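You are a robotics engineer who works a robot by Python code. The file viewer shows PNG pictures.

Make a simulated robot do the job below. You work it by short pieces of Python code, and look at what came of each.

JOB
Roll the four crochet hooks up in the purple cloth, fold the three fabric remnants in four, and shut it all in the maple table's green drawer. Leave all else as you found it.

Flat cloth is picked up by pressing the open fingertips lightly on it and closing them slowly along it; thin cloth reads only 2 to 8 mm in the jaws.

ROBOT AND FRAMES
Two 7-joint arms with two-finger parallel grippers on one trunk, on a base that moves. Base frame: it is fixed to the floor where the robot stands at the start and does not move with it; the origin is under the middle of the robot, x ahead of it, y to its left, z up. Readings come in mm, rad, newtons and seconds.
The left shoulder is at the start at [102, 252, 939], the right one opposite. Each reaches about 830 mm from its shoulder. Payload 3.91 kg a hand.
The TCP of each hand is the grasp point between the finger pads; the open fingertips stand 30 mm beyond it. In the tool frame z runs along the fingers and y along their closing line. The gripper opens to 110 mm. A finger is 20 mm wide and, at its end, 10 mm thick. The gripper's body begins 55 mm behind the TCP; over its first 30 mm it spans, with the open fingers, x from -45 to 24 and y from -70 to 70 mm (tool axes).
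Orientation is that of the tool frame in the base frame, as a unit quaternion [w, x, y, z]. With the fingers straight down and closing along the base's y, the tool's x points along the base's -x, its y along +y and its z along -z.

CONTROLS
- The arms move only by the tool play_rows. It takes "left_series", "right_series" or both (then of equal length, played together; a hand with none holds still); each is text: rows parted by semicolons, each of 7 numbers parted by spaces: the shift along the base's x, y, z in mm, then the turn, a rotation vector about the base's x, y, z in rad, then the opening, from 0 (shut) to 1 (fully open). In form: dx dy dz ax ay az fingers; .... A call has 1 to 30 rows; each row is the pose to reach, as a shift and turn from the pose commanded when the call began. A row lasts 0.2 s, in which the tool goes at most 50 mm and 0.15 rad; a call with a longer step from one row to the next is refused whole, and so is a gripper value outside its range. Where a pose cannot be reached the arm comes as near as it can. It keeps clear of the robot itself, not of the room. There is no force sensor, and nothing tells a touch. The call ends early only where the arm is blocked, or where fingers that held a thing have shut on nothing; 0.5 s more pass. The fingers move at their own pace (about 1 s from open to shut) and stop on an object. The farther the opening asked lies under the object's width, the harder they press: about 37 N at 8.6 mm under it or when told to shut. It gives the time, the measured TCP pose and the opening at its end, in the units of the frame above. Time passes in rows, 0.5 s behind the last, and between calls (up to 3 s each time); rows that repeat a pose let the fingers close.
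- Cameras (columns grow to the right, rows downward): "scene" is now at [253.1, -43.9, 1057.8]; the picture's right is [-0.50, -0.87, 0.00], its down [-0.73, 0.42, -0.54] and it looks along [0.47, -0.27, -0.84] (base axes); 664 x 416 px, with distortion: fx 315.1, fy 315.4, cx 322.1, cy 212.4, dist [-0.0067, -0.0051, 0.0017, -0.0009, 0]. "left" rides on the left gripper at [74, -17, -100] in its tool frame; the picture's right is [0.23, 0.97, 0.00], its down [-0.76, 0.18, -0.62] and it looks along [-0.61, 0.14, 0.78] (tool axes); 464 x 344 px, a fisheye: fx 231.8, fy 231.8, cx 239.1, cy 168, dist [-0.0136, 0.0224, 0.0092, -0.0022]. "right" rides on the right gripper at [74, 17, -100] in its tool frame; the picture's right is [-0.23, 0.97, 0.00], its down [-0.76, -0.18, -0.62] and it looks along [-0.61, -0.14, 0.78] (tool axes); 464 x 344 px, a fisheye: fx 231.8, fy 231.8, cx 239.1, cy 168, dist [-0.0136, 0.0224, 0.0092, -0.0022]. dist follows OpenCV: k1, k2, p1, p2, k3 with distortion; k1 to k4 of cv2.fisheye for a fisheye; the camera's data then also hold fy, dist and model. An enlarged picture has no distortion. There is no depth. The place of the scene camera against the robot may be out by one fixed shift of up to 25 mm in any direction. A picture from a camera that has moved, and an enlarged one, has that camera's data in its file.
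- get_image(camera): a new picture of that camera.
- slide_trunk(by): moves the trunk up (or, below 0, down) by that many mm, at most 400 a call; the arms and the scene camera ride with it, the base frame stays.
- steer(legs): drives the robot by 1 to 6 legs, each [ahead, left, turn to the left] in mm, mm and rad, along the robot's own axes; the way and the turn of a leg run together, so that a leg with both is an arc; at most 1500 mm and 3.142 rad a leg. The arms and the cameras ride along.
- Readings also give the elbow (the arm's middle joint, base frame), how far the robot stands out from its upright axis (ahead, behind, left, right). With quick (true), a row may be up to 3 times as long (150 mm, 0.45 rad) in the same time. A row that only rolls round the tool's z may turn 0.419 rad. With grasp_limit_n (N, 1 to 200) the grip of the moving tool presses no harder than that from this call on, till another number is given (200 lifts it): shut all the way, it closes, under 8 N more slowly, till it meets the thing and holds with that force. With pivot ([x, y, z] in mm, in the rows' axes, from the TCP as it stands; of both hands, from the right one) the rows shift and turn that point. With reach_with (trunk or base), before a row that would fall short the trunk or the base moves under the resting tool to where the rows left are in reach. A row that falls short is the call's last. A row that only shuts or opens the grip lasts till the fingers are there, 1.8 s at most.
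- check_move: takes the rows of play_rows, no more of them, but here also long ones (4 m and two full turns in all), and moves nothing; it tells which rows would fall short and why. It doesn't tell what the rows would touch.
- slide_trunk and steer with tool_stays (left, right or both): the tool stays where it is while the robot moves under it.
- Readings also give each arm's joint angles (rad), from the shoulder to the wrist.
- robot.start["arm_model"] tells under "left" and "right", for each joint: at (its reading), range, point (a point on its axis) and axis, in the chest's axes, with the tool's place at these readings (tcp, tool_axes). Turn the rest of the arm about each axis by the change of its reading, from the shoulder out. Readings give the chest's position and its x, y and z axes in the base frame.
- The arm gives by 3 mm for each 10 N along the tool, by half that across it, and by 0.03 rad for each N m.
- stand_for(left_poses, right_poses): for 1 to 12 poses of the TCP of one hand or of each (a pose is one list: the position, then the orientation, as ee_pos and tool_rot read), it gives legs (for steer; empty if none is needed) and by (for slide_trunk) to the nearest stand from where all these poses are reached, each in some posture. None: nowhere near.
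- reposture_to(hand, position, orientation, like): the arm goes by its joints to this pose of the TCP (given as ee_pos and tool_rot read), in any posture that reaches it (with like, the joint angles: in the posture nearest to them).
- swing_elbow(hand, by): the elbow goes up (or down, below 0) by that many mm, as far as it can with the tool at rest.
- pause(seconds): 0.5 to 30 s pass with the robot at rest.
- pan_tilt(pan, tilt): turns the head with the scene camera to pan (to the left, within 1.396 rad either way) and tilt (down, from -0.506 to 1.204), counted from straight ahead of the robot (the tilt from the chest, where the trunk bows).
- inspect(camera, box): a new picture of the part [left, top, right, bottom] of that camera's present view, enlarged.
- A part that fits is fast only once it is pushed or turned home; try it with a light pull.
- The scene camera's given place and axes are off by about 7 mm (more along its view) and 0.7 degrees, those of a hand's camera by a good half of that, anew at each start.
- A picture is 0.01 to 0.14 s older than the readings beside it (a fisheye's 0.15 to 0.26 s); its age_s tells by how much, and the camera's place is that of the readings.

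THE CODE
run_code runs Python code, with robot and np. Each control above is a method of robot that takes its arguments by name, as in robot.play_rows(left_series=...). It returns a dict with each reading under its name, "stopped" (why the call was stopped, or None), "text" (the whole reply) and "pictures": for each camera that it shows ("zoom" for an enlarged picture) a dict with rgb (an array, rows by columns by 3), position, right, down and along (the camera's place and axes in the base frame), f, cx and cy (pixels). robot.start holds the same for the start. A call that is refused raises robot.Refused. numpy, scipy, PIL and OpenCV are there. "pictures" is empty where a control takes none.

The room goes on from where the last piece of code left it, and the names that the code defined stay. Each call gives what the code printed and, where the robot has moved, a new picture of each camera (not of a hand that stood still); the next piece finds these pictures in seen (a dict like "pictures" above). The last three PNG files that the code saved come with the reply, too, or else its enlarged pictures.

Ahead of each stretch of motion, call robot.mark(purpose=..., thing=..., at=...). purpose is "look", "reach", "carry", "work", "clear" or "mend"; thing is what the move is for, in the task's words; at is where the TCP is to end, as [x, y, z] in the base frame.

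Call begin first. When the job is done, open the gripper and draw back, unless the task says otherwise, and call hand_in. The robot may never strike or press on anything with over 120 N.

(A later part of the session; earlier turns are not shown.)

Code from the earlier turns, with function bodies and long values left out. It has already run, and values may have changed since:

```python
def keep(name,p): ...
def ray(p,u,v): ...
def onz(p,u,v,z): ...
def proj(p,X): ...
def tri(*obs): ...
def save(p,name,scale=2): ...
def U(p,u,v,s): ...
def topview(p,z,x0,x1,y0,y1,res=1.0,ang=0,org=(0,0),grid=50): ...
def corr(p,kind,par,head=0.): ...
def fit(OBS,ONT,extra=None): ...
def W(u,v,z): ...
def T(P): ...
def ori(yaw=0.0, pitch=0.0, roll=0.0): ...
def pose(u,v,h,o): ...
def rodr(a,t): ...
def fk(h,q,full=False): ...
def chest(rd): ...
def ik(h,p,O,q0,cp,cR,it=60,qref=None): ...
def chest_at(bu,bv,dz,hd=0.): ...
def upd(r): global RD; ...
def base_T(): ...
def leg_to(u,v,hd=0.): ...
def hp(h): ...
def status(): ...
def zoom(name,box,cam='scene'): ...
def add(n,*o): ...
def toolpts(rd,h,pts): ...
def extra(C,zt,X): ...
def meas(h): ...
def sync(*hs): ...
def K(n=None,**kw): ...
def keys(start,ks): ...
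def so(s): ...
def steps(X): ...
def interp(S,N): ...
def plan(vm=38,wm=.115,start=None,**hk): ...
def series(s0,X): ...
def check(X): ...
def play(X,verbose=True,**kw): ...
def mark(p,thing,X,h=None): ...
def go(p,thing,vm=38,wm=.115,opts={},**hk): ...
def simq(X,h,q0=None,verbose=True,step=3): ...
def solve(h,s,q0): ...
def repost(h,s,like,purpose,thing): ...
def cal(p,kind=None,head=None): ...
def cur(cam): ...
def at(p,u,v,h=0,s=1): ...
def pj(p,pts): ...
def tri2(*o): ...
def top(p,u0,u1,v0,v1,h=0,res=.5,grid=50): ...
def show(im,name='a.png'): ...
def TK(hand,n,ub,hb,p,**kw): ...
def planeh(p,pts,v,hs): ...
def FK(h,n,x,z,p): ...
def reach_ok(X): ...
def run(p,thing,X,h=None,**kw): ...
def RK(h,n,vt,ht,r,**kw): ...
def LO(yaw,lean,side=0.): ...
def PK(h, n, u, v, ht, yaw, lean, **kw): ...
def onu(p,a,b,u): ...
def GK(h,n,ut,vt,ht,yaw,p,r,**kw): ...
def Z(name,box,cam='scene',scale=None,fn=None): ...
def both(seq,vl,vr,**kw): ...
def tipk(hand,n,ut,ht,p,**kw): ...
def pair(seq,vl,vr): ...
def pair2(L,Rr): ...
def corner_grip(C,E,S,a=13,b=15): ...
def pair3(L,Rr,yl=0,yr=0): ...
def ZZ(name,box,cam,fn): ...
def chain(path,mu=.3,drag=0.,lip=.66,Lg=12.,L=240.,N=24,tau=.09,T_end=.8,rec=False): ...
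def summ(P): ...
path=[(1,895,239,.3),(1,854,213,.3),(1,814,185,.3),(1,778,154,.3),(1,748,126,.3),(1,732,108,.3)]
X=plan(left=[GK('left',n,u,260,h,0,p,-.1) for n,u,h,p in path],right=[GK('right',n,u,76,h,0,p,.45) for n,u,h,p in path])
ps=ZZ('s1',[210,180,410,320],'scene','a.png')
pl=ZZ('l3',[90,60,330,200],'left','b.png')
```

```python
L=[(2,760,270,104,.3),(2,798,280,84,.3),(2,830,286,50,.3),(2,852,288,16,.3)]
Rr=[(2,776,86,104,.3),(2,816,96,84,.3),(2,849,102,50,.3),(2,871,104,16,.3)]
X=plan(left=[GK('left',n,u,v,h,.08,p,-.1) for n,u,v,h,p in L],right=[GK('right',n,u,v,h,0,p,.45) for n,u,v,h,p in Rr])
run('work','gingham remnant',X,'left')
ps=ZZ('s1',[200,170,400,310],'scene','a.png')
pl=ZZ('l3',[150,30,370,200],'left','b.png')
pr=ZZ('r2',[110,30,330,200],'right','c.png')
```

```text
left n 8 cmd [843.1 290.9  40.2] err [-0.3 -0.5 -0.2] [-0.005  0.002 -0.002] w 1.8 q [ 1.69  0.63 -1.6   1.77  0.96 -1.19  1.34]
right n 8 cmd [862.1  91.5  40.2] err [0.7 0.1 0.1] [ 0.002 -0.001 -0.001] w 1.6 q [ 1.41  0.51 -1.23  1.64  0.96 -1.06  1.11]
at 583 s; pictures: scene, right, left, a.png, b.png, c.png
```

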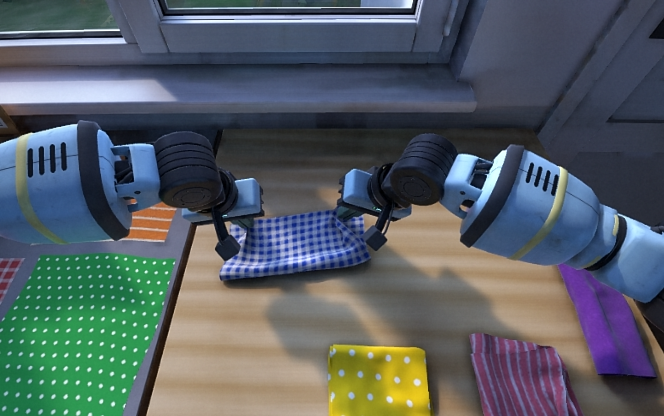

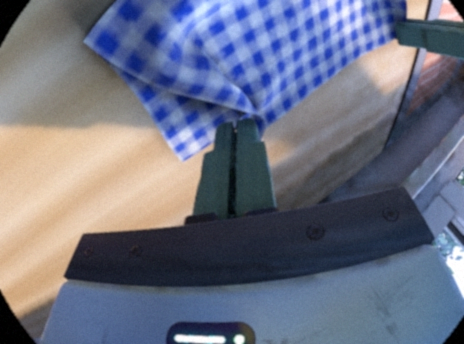

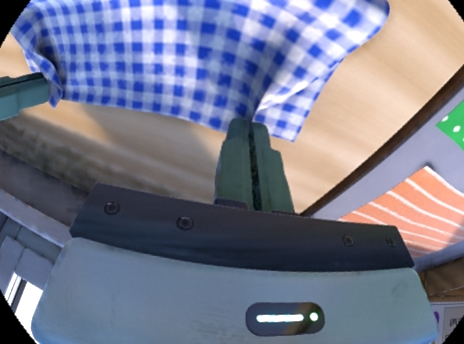

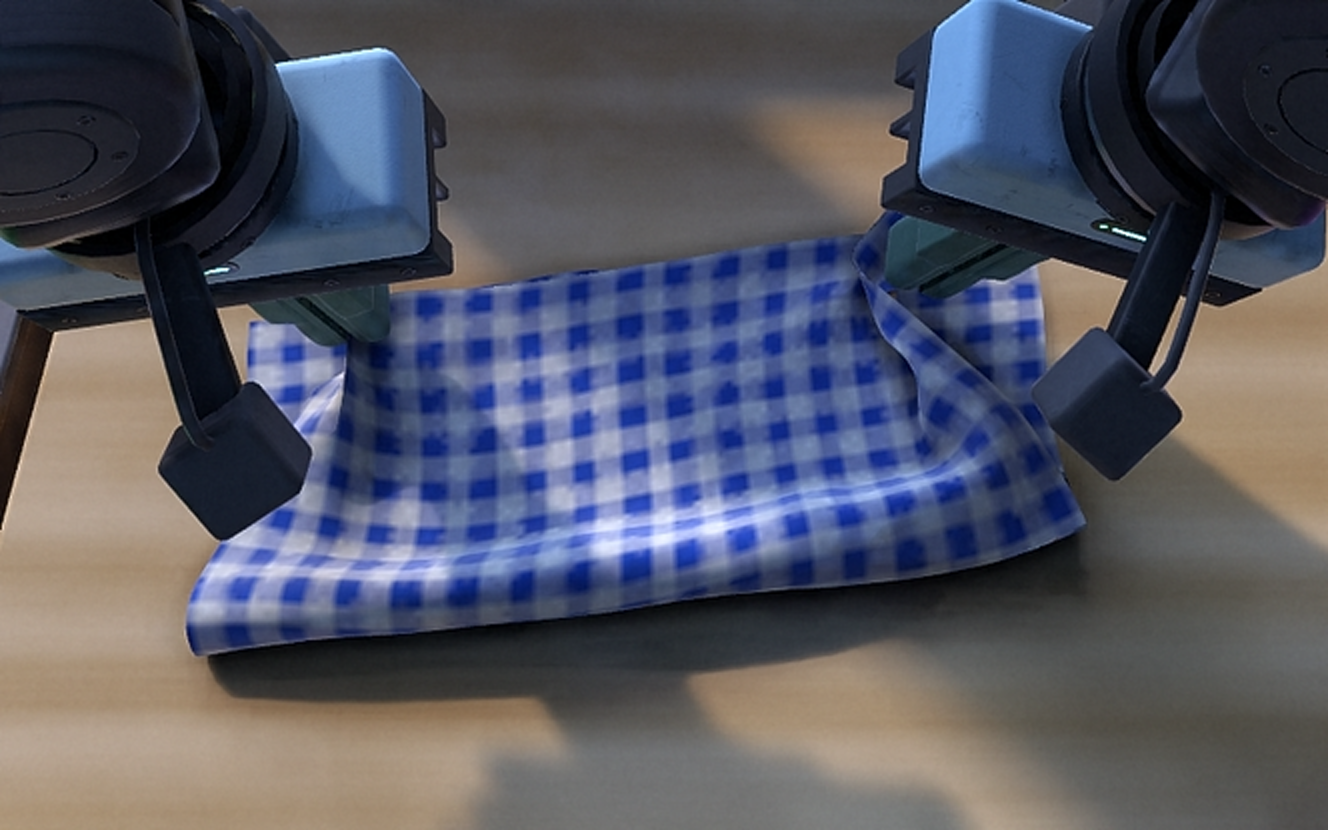

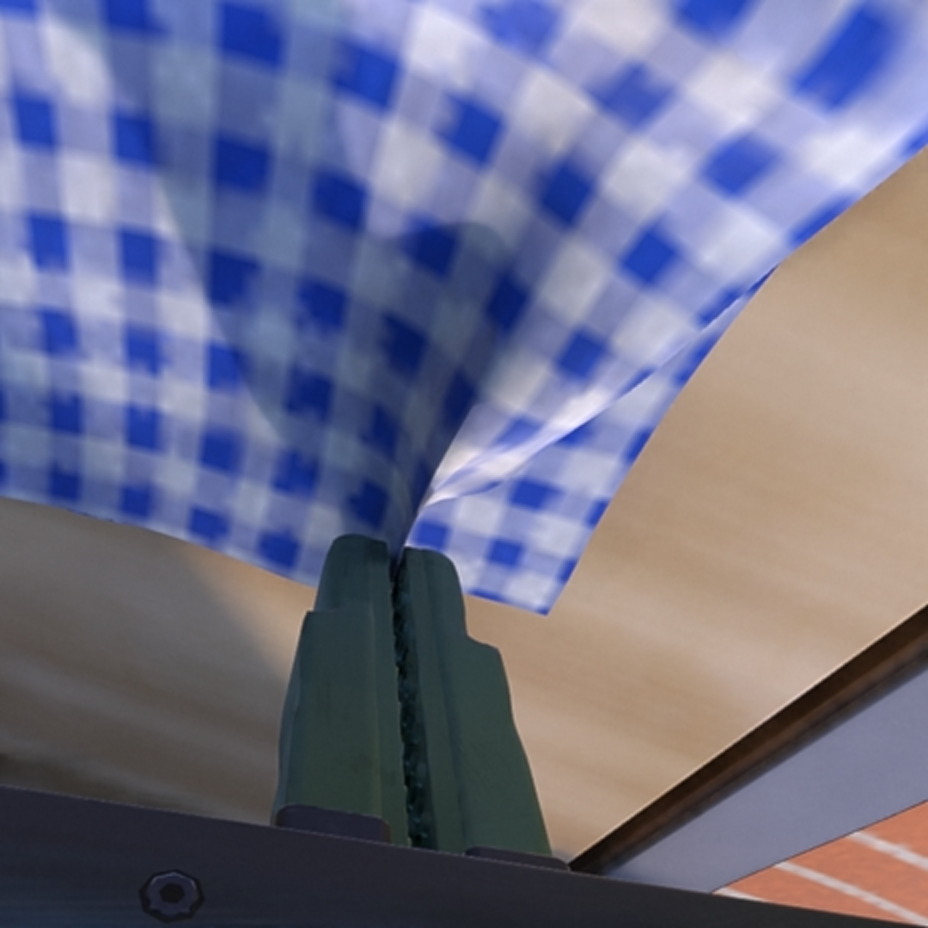

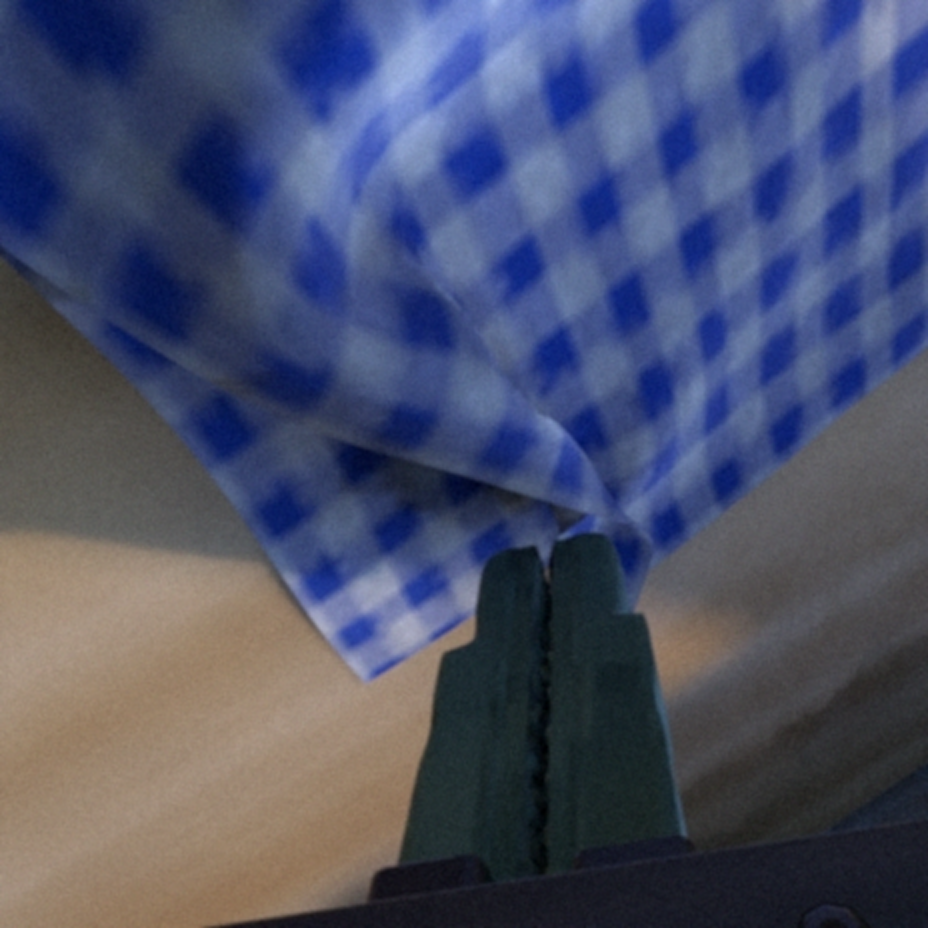

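```python
X=plan(right=[GK('right',1,871,103,12,0,.3,.5),GK('right',2,871,98,12,0,.3,.55,g=13),GK('right',2,870,72,20,0,.25,.55),GK('right',2,868,55,36,0,.2,.4)])
run('clear','gingham remnant',X,'right')
ps=ZZ('s1',[280,190,390,270],'scene','a.png')
pr=ZZ('r2',[130,20,350,200],'right','c.png')
```

```text
right n 7 cmd [862.   43.6  61.5] err [ 0.2 -0.1  0.6] [-0.006  0.    -0.005] w 13.6 q [ 1.47  0.6  -1.2   1.66  1.14 -1.17  1.  ]
at 584 s; pictures: scene, right, a.png, c.png
```

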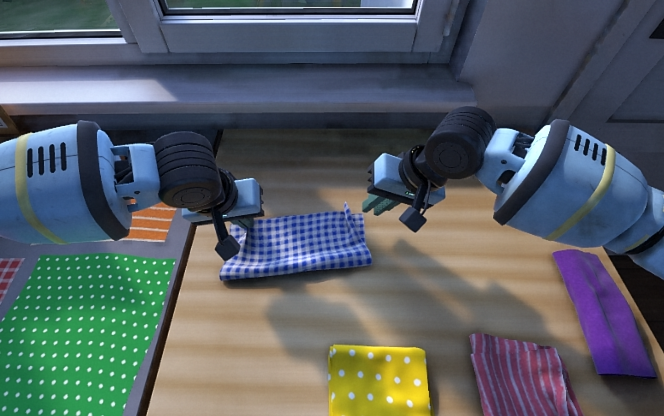

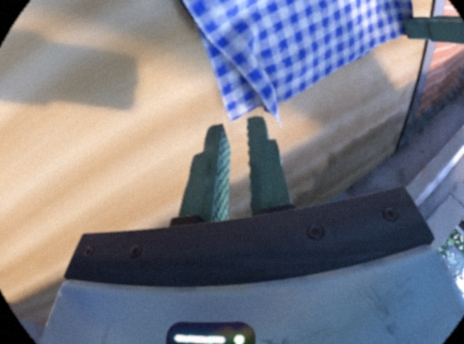

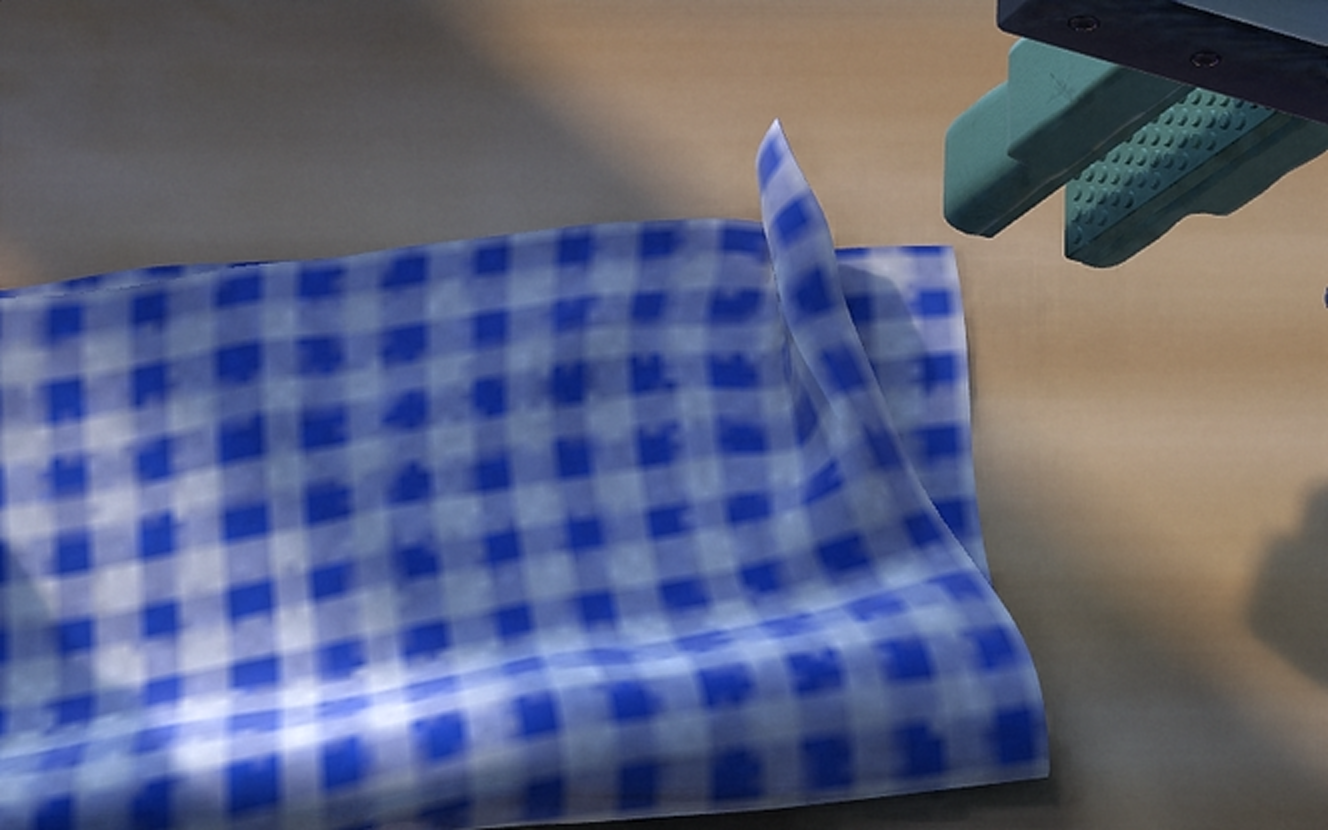

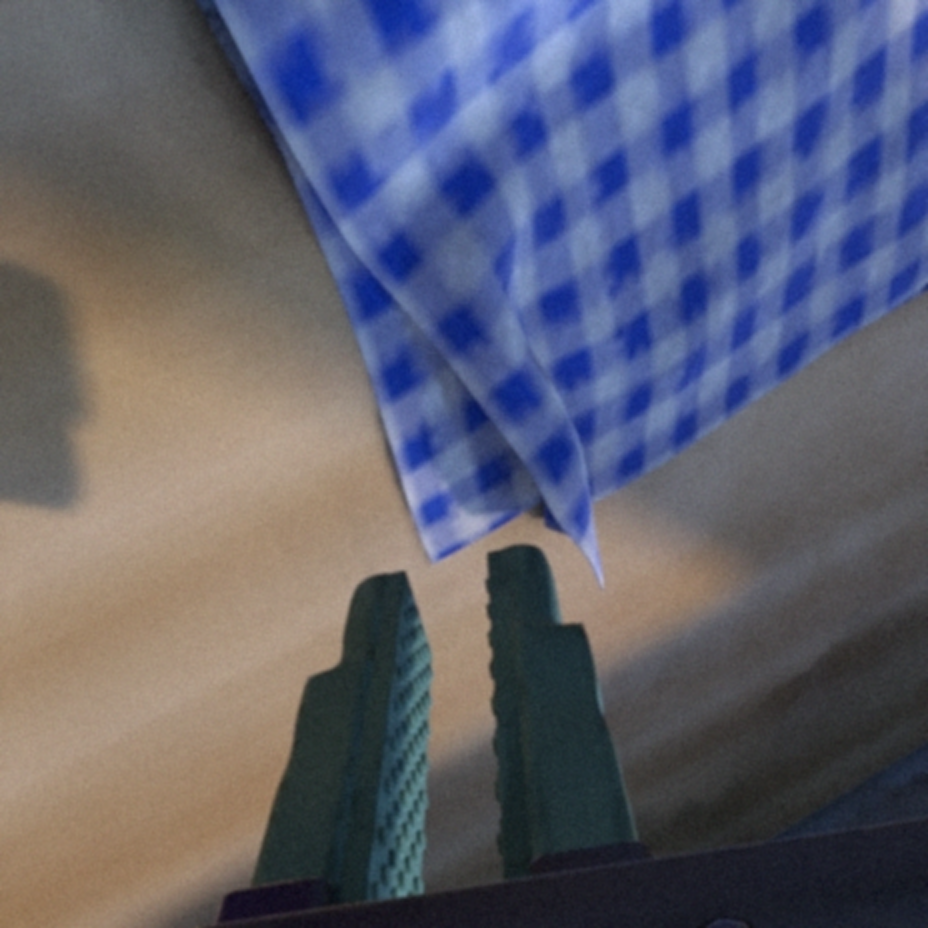

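```python
print(tri2((ps,777/2,120/2),(pr,603/2,586/2)))
print(at(ps,765/2,225/2,4),at(ps,953/2,246/2,1),at(pr,433/2,562/2,1),at(pr,590/2,500/2,4),at(ps,800/2,420/2,5))
```

```text
(array([904.8,  97.3,  10.8]), array([1., 1.]))
[884.1 100.4   4. ] [881.3  65.2   1. ] [883.6  60.7   1. ] [885.9 100.5   4. ] [840.5  96.2   5. ]
at 584 s; pictures: none, as the robot has not moved
```

```python
ps=ZZ('s1',[325,195,380,235],'scene','a.png')
pr=ZZ('r2',[220,65,300,135],'right','b.png')
pl=ZZ('l3',[0,30,130,140],'left','c.png')
```

```text
at 584 s; pictures: a.png, b.png, c.png
```

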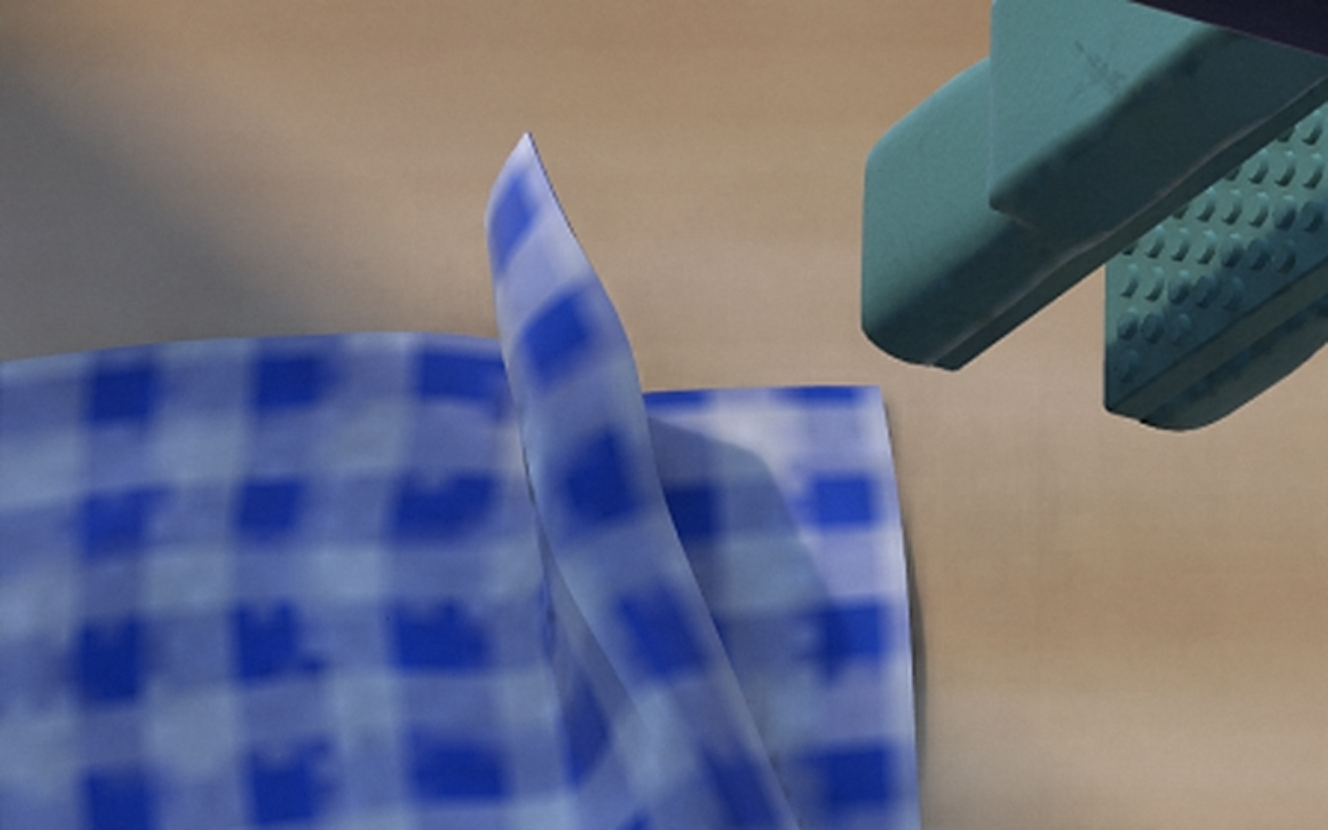

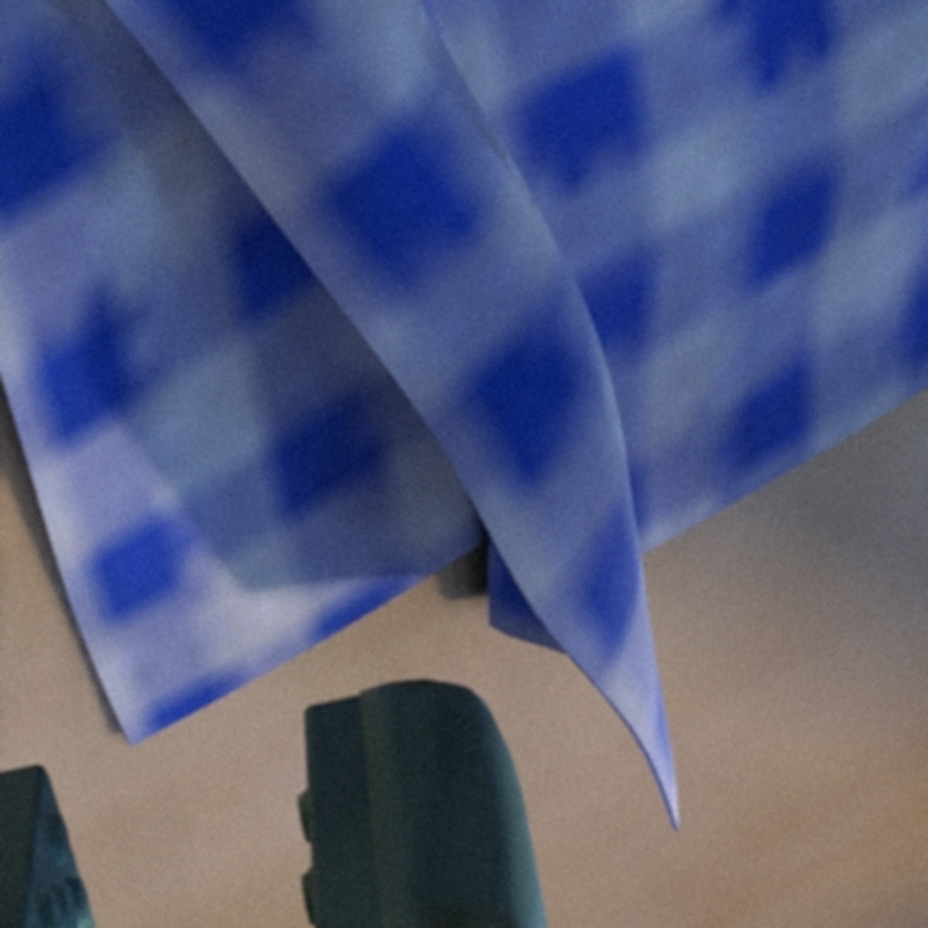

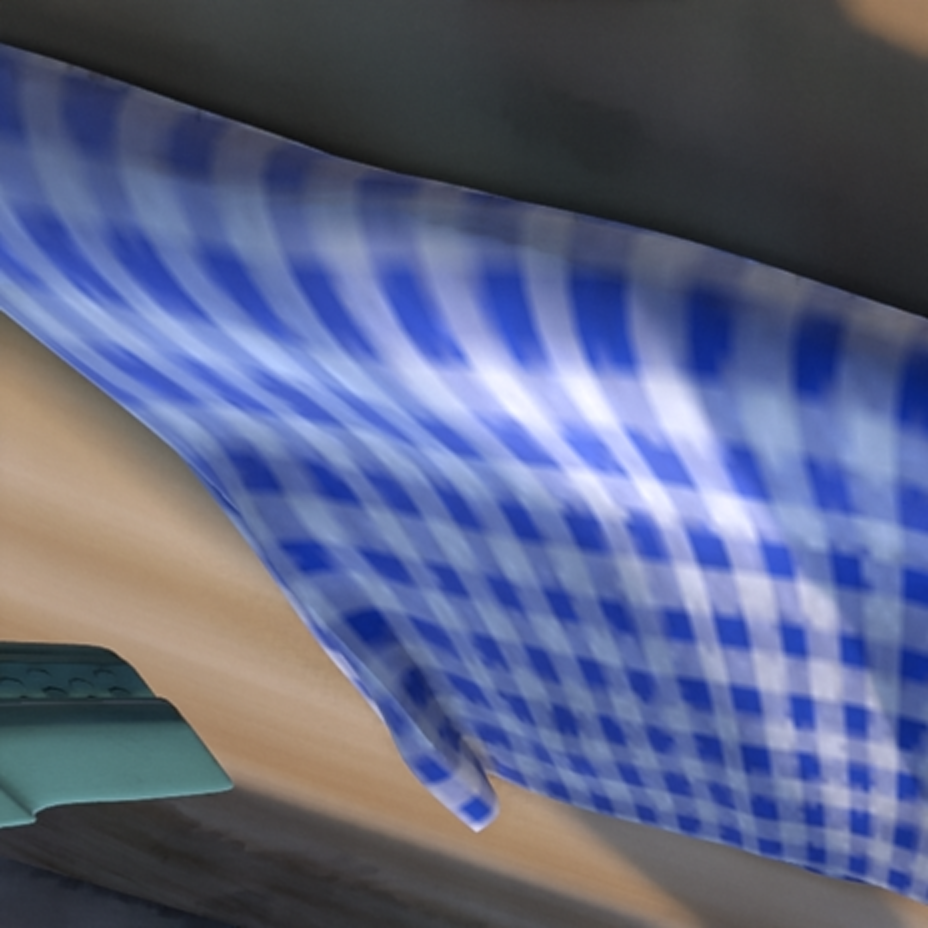

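```python
X=plan(right=[K(2,u=872,v=95,h=66,pitch=.1,roll=.2,g=0),K(2,u=877,v=128,h=50,pitch=0,roll=.03),K(1,v=128,h=34,roll=0),K(2,v=105,h=32.5),K(3,v=74,h=32),K(1,v=72,h=28),K(1),K(2,h=52,v=66)])
run('work','gingham remnant',X,'right')
ps=ZZ('s1',[200,170,400,310],'scene','a.png')
pr=ZZ('r2',[130,20,350,200],'right','c.png')
```

```text
right n 14 cmd [877.  66.  52.] err [-0.5 -0.6 -0. ] [ 0.001  0.004 -0.001] w 0.0 q [ 1.65  0.31 -1.37  1.31  1.17 -1.53  0.98]
at 587 s; pictures: scene, right, a.png, c.png
```

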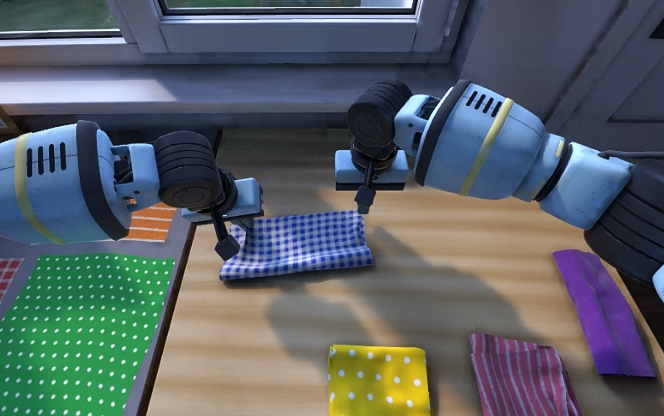

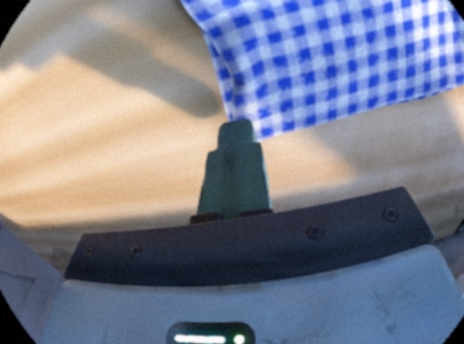

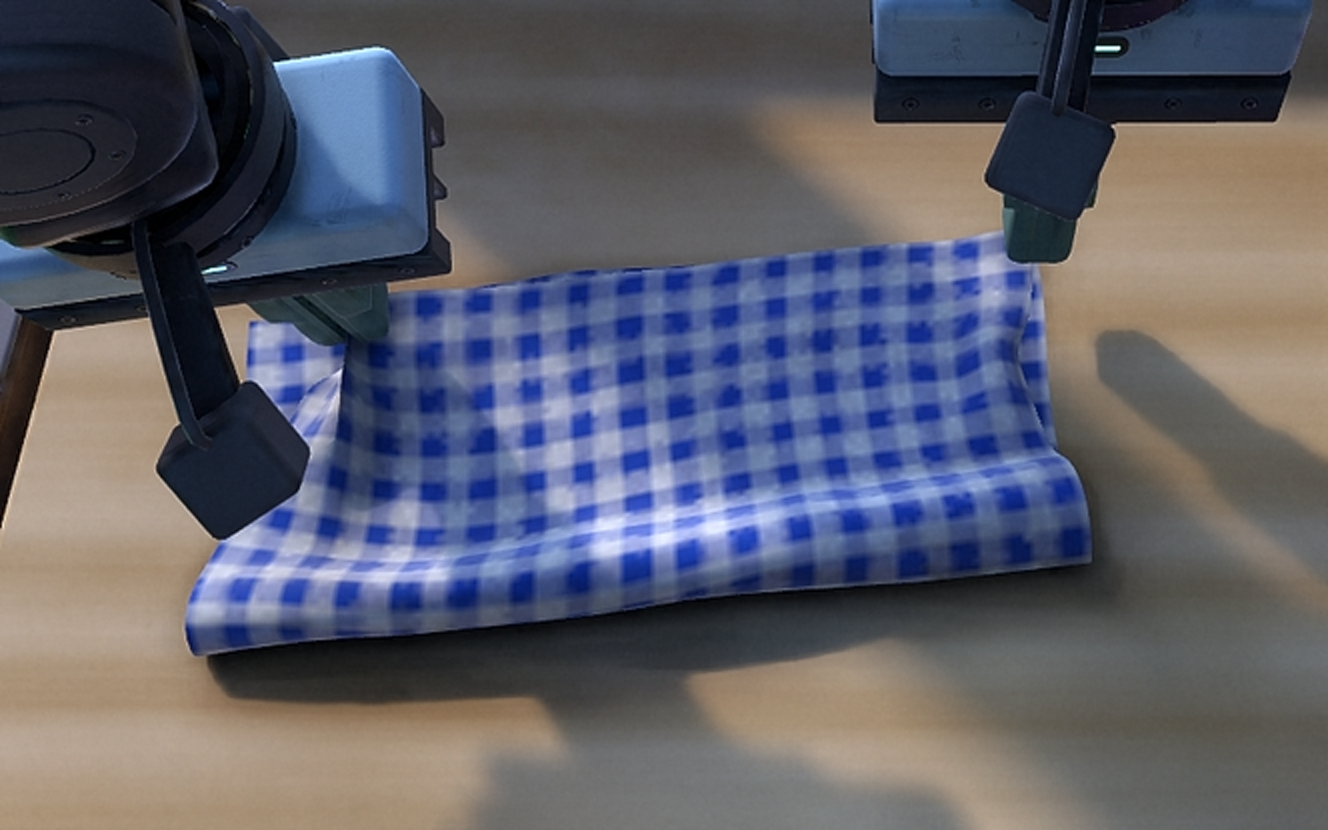

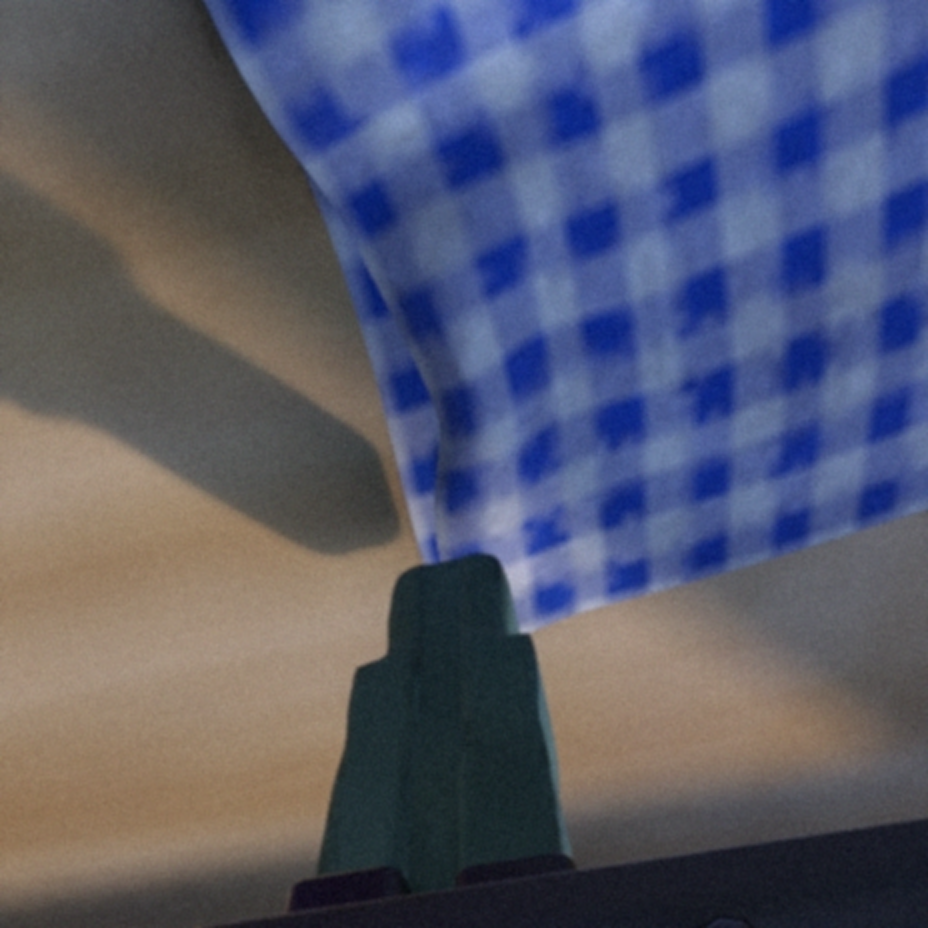

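```python
X=plan(left=[K(2,u=850,v=289,h=32,pitch=.08,roll=0),K(3,v=301,h=30.5,g=26),K(2,v=322,h=30),K(2,v=340,h=58,pitch=0)],
       right=[K(3,u=865,v=75,h=66,g=30),K(6,u=835,v=110,h=70,g=90)])
run('clear','gingham remnant',X,'left')
ps=ZZ('s1',[200,170,400,310],'scene','a.png')
pl=ZZ('l3',[90,20,330,200],'left','b.png')
```

```text
left n 13 cmd [850. 340.  58.] err [-0.7  0.5 -0.2] [ 0.001  0.002 -0.001] w 27.2 q [ 1.77  0.62 -1.57  1.57  1.32 -1.4   1.05]
right n 13 cmd [835. 110.  70.] err [ 0.2  0.  -0.1] [-0.001  0.002  0.   ] w 89.6 q [ 1.64  0.26 -1.37  1.46  1.15 -1.6   1.14]
at 590 s; pictures: scene, right, left, a.png, b.png
```

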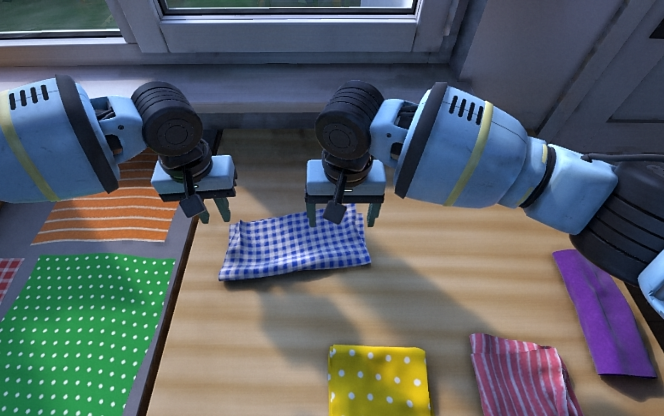

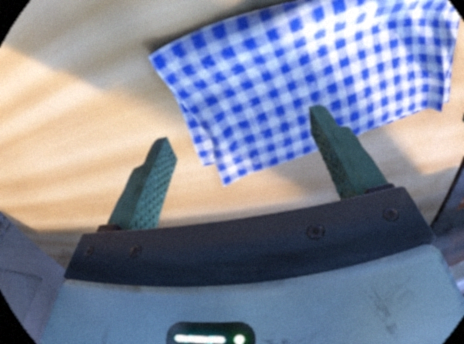

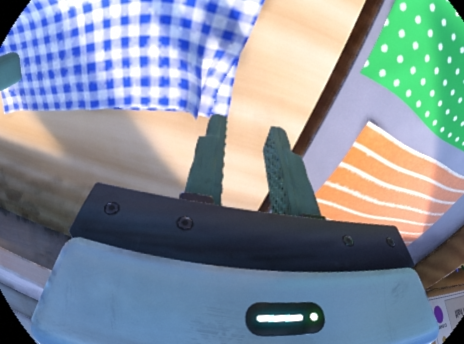

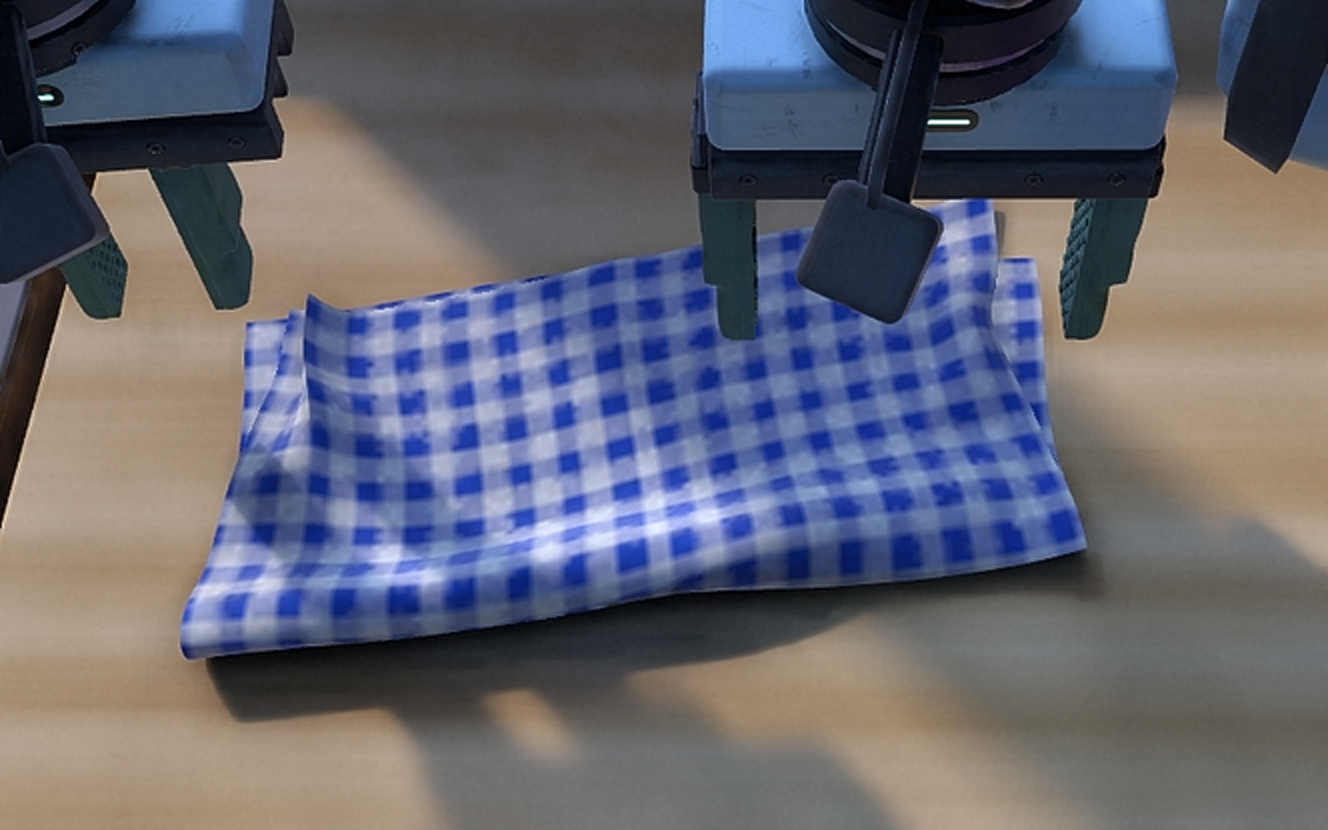

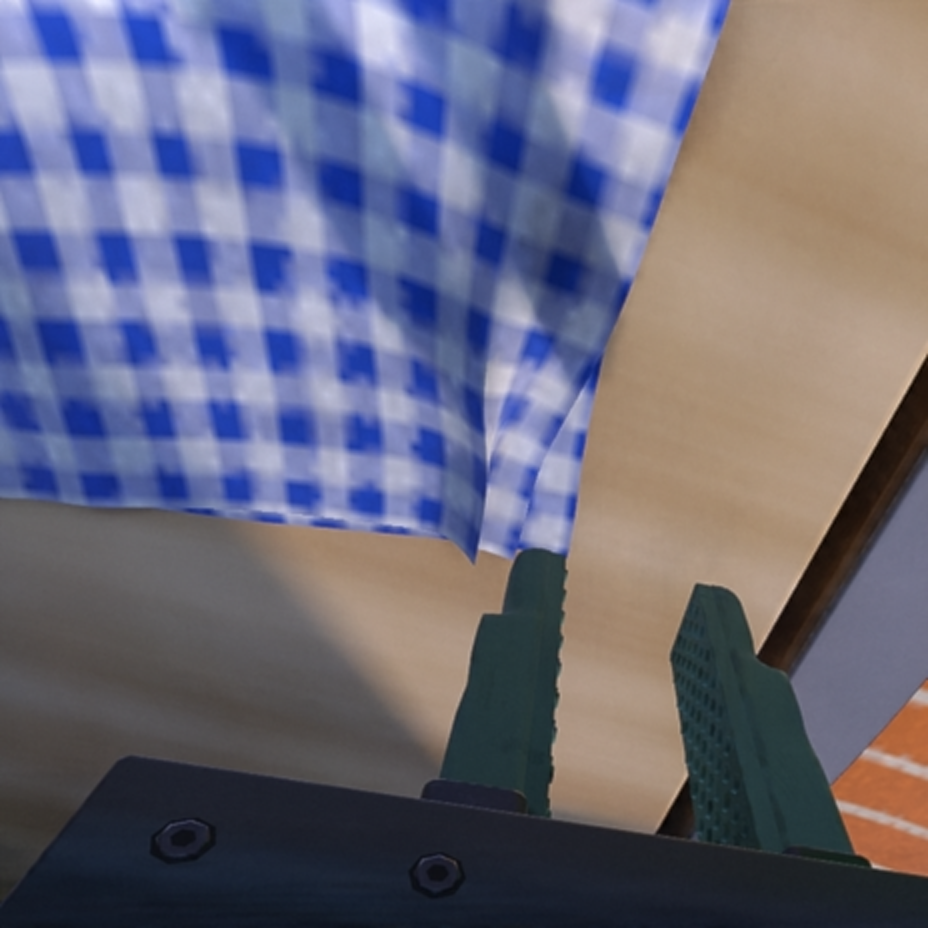

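```python
pr=ZZ('r2',[150,90,310,210],'right','c.png')
print('ridge',tri2((ps,309/2,295/2),(pl,474/2,562/2)),at(pl,474/2,562/2,8),at(pl,487/2,400/2,6),at(pl,440/2,535/2,-2),at(pl,515/2,558/2,-2))
print(at(ps,247/2,322/2,1),at(ps,290/2,312/2,2),at(ps,1033/2,258/2,1),at(ps,992/2,200/2,2),at(ps,185/2,655/2,8),at(ps,1086/2,548/2,8))
```

```text
ridge (array([871.9, 305.1,  -9.8]), array([2.7, 2.7])) [859.5 307.    8. ] [822.6 302.4   6. ] [860.1 296.9  -2. ] [860.5 316.4  -2. ]
[857.3 319.5   1. ] [860.4 306.    2. ] [881.5  66.5   1. ] [904.6  78.5   2. ] [741.  315.6   8. ] [773.3  60.1   8. ]
at 590 s; pictures: c.png
```

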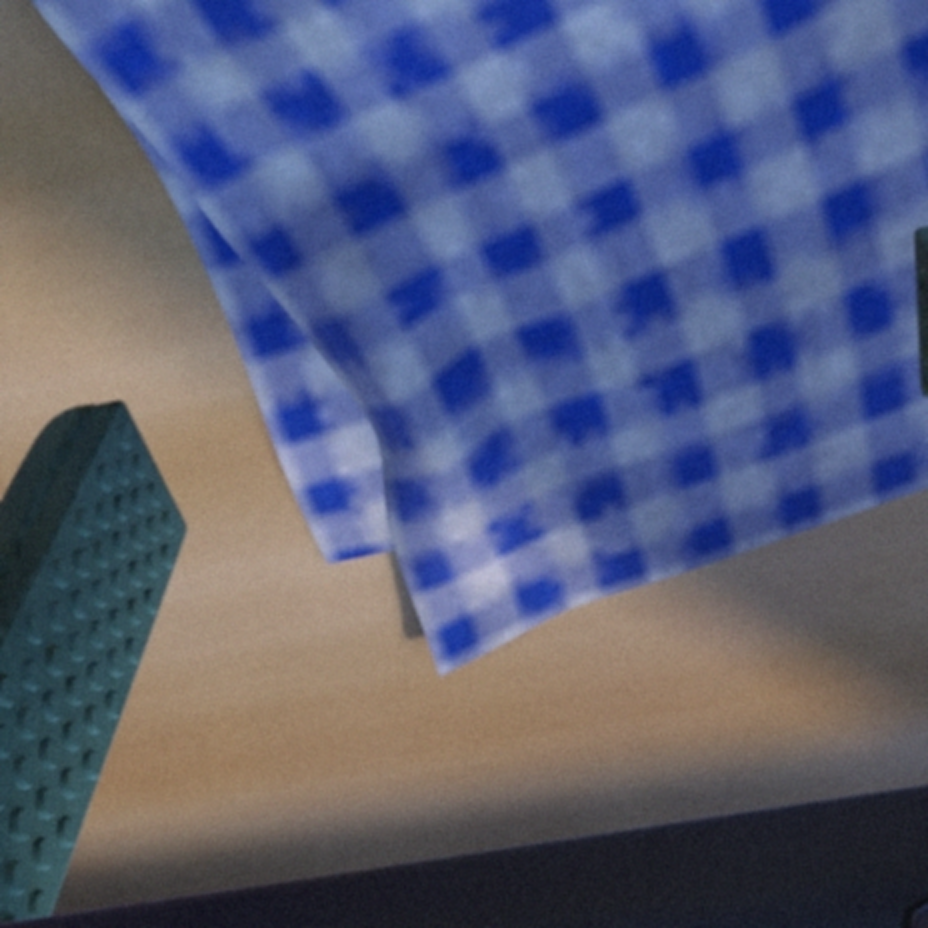

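```python
Rr=[K(3,u=870,v=98,h=58,pitch=.15,g=20),PK('right',2,893,92,12,0,.25,g=0),PK('right',2,893,92,-1.2,0,.25),K(1),PK('right',4,876,79,-.6,0,.25),K(1),K(1),K(4),K(1),K(1)]
L=[K(3,u=848,v=315,h=56),K(2,u=848,v=302,h=50),K(2,h=42),K(1),K(4,h=33),K(1,h=29.5),K(1),K(4,v=336,h=28.5),K(1,h=26),K(1)]
X=plan(right=Rr,left=L)
print(X['right'][-1])
run('work','gingham remnant',X,'right')
ps=ZZ('s1',[200,170,400,310],'scene','a.png')
```

```text
[877.298  79.     29.094   0.      0.25    0.      0.   ]
right n 20 cmd [877.3  79.   29.1] err [-0.3  0.1  1.2] [0.003 0.001 0.003] w 24.4 q [ 1.6   0.34 -1.44  1.47  0.91 -1.39  1.14]
left n 20 cmd [848. 336.  26.] err [-0.8  0.7 -0. ] [0.001 0.002 0.   ] w 27.2 q [ 1.72  0.6  -1.59  1.53  1.29 -1.34  1.05]
at 595 s; pictures: scene, right, left, a.png
```

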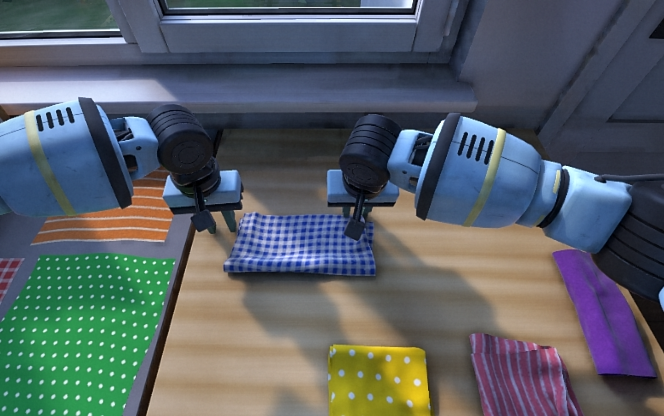

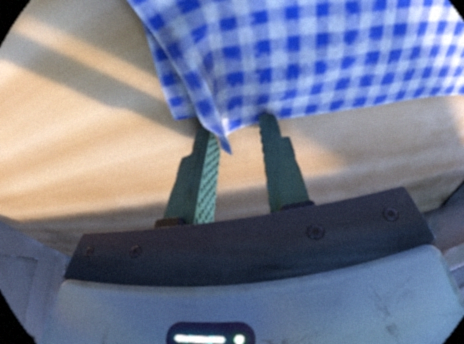

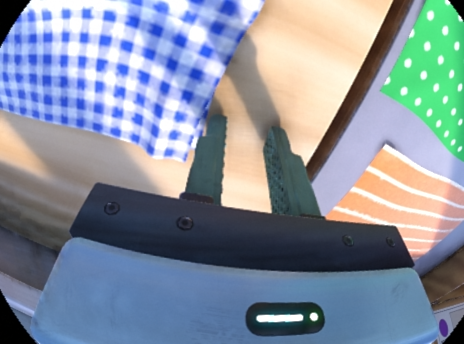

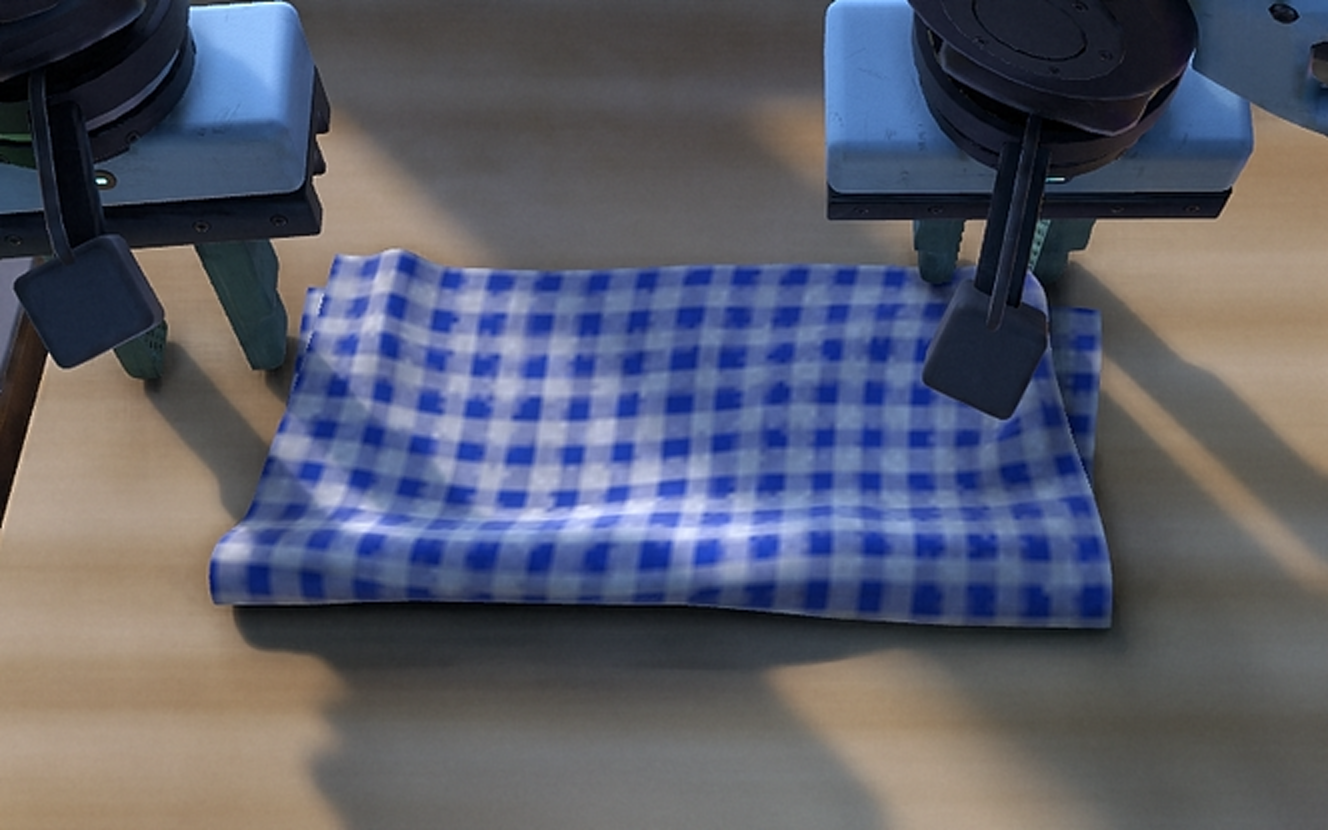

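```python
print([at(ps,x/2,y/2,h) for x,y,h in [(335,256,2),(310,288,1),(1100,310,1),(212,600,8),(1111,627,8)]])
Rr=[K(1,h=38,g=27),K(2,h=56,v=62,pitch=.15),K(5,u=880,v=15,h=70,yaw=.55,pitch=.05),K(4,yaw=1.0,v=10,pitch=0),K(2),K(1)]
L=[K(1,h=38),K(2,h=58,v=325,g=50),K(5,u=826,v=205,h=62,yaw=0,g=96),K(4,u=823,v=186,h=42),K(2,h=23.8),K(1)]
X=plan(right=Rr,left=L)
run('reach','gingham remnant',X,'left')
ps=ZZ('s1',[200,170,400,310],'scene','a.png')
```

```text
[array([882.5, 294.8,   2. ]), array([870.5, 301.4,   1. ]), array([861.1,  46.6,   1. ]), array([757.7, 311.1,   8. ]), array([748.6,  55.4,   8. ])]
right n 16 cmd [880.  10.  70.] err [0.1 0.2 0.2] [-0.002 -0.    -0.   ] w 27.2 q [ 1.74  0.46 -1.46  1.4   1.28 -1.48 -0.06]
left n 16 cmd [823.  186.   23.8] err [-0.1 -0.2  1.9] [-0.001  0.005  0.005] w 95.6 q [ 1.72  0.25 -1.62  1.42  1.25 -1.4   1.21]
at 599 s; pictures: scene, right, left, a.png
```

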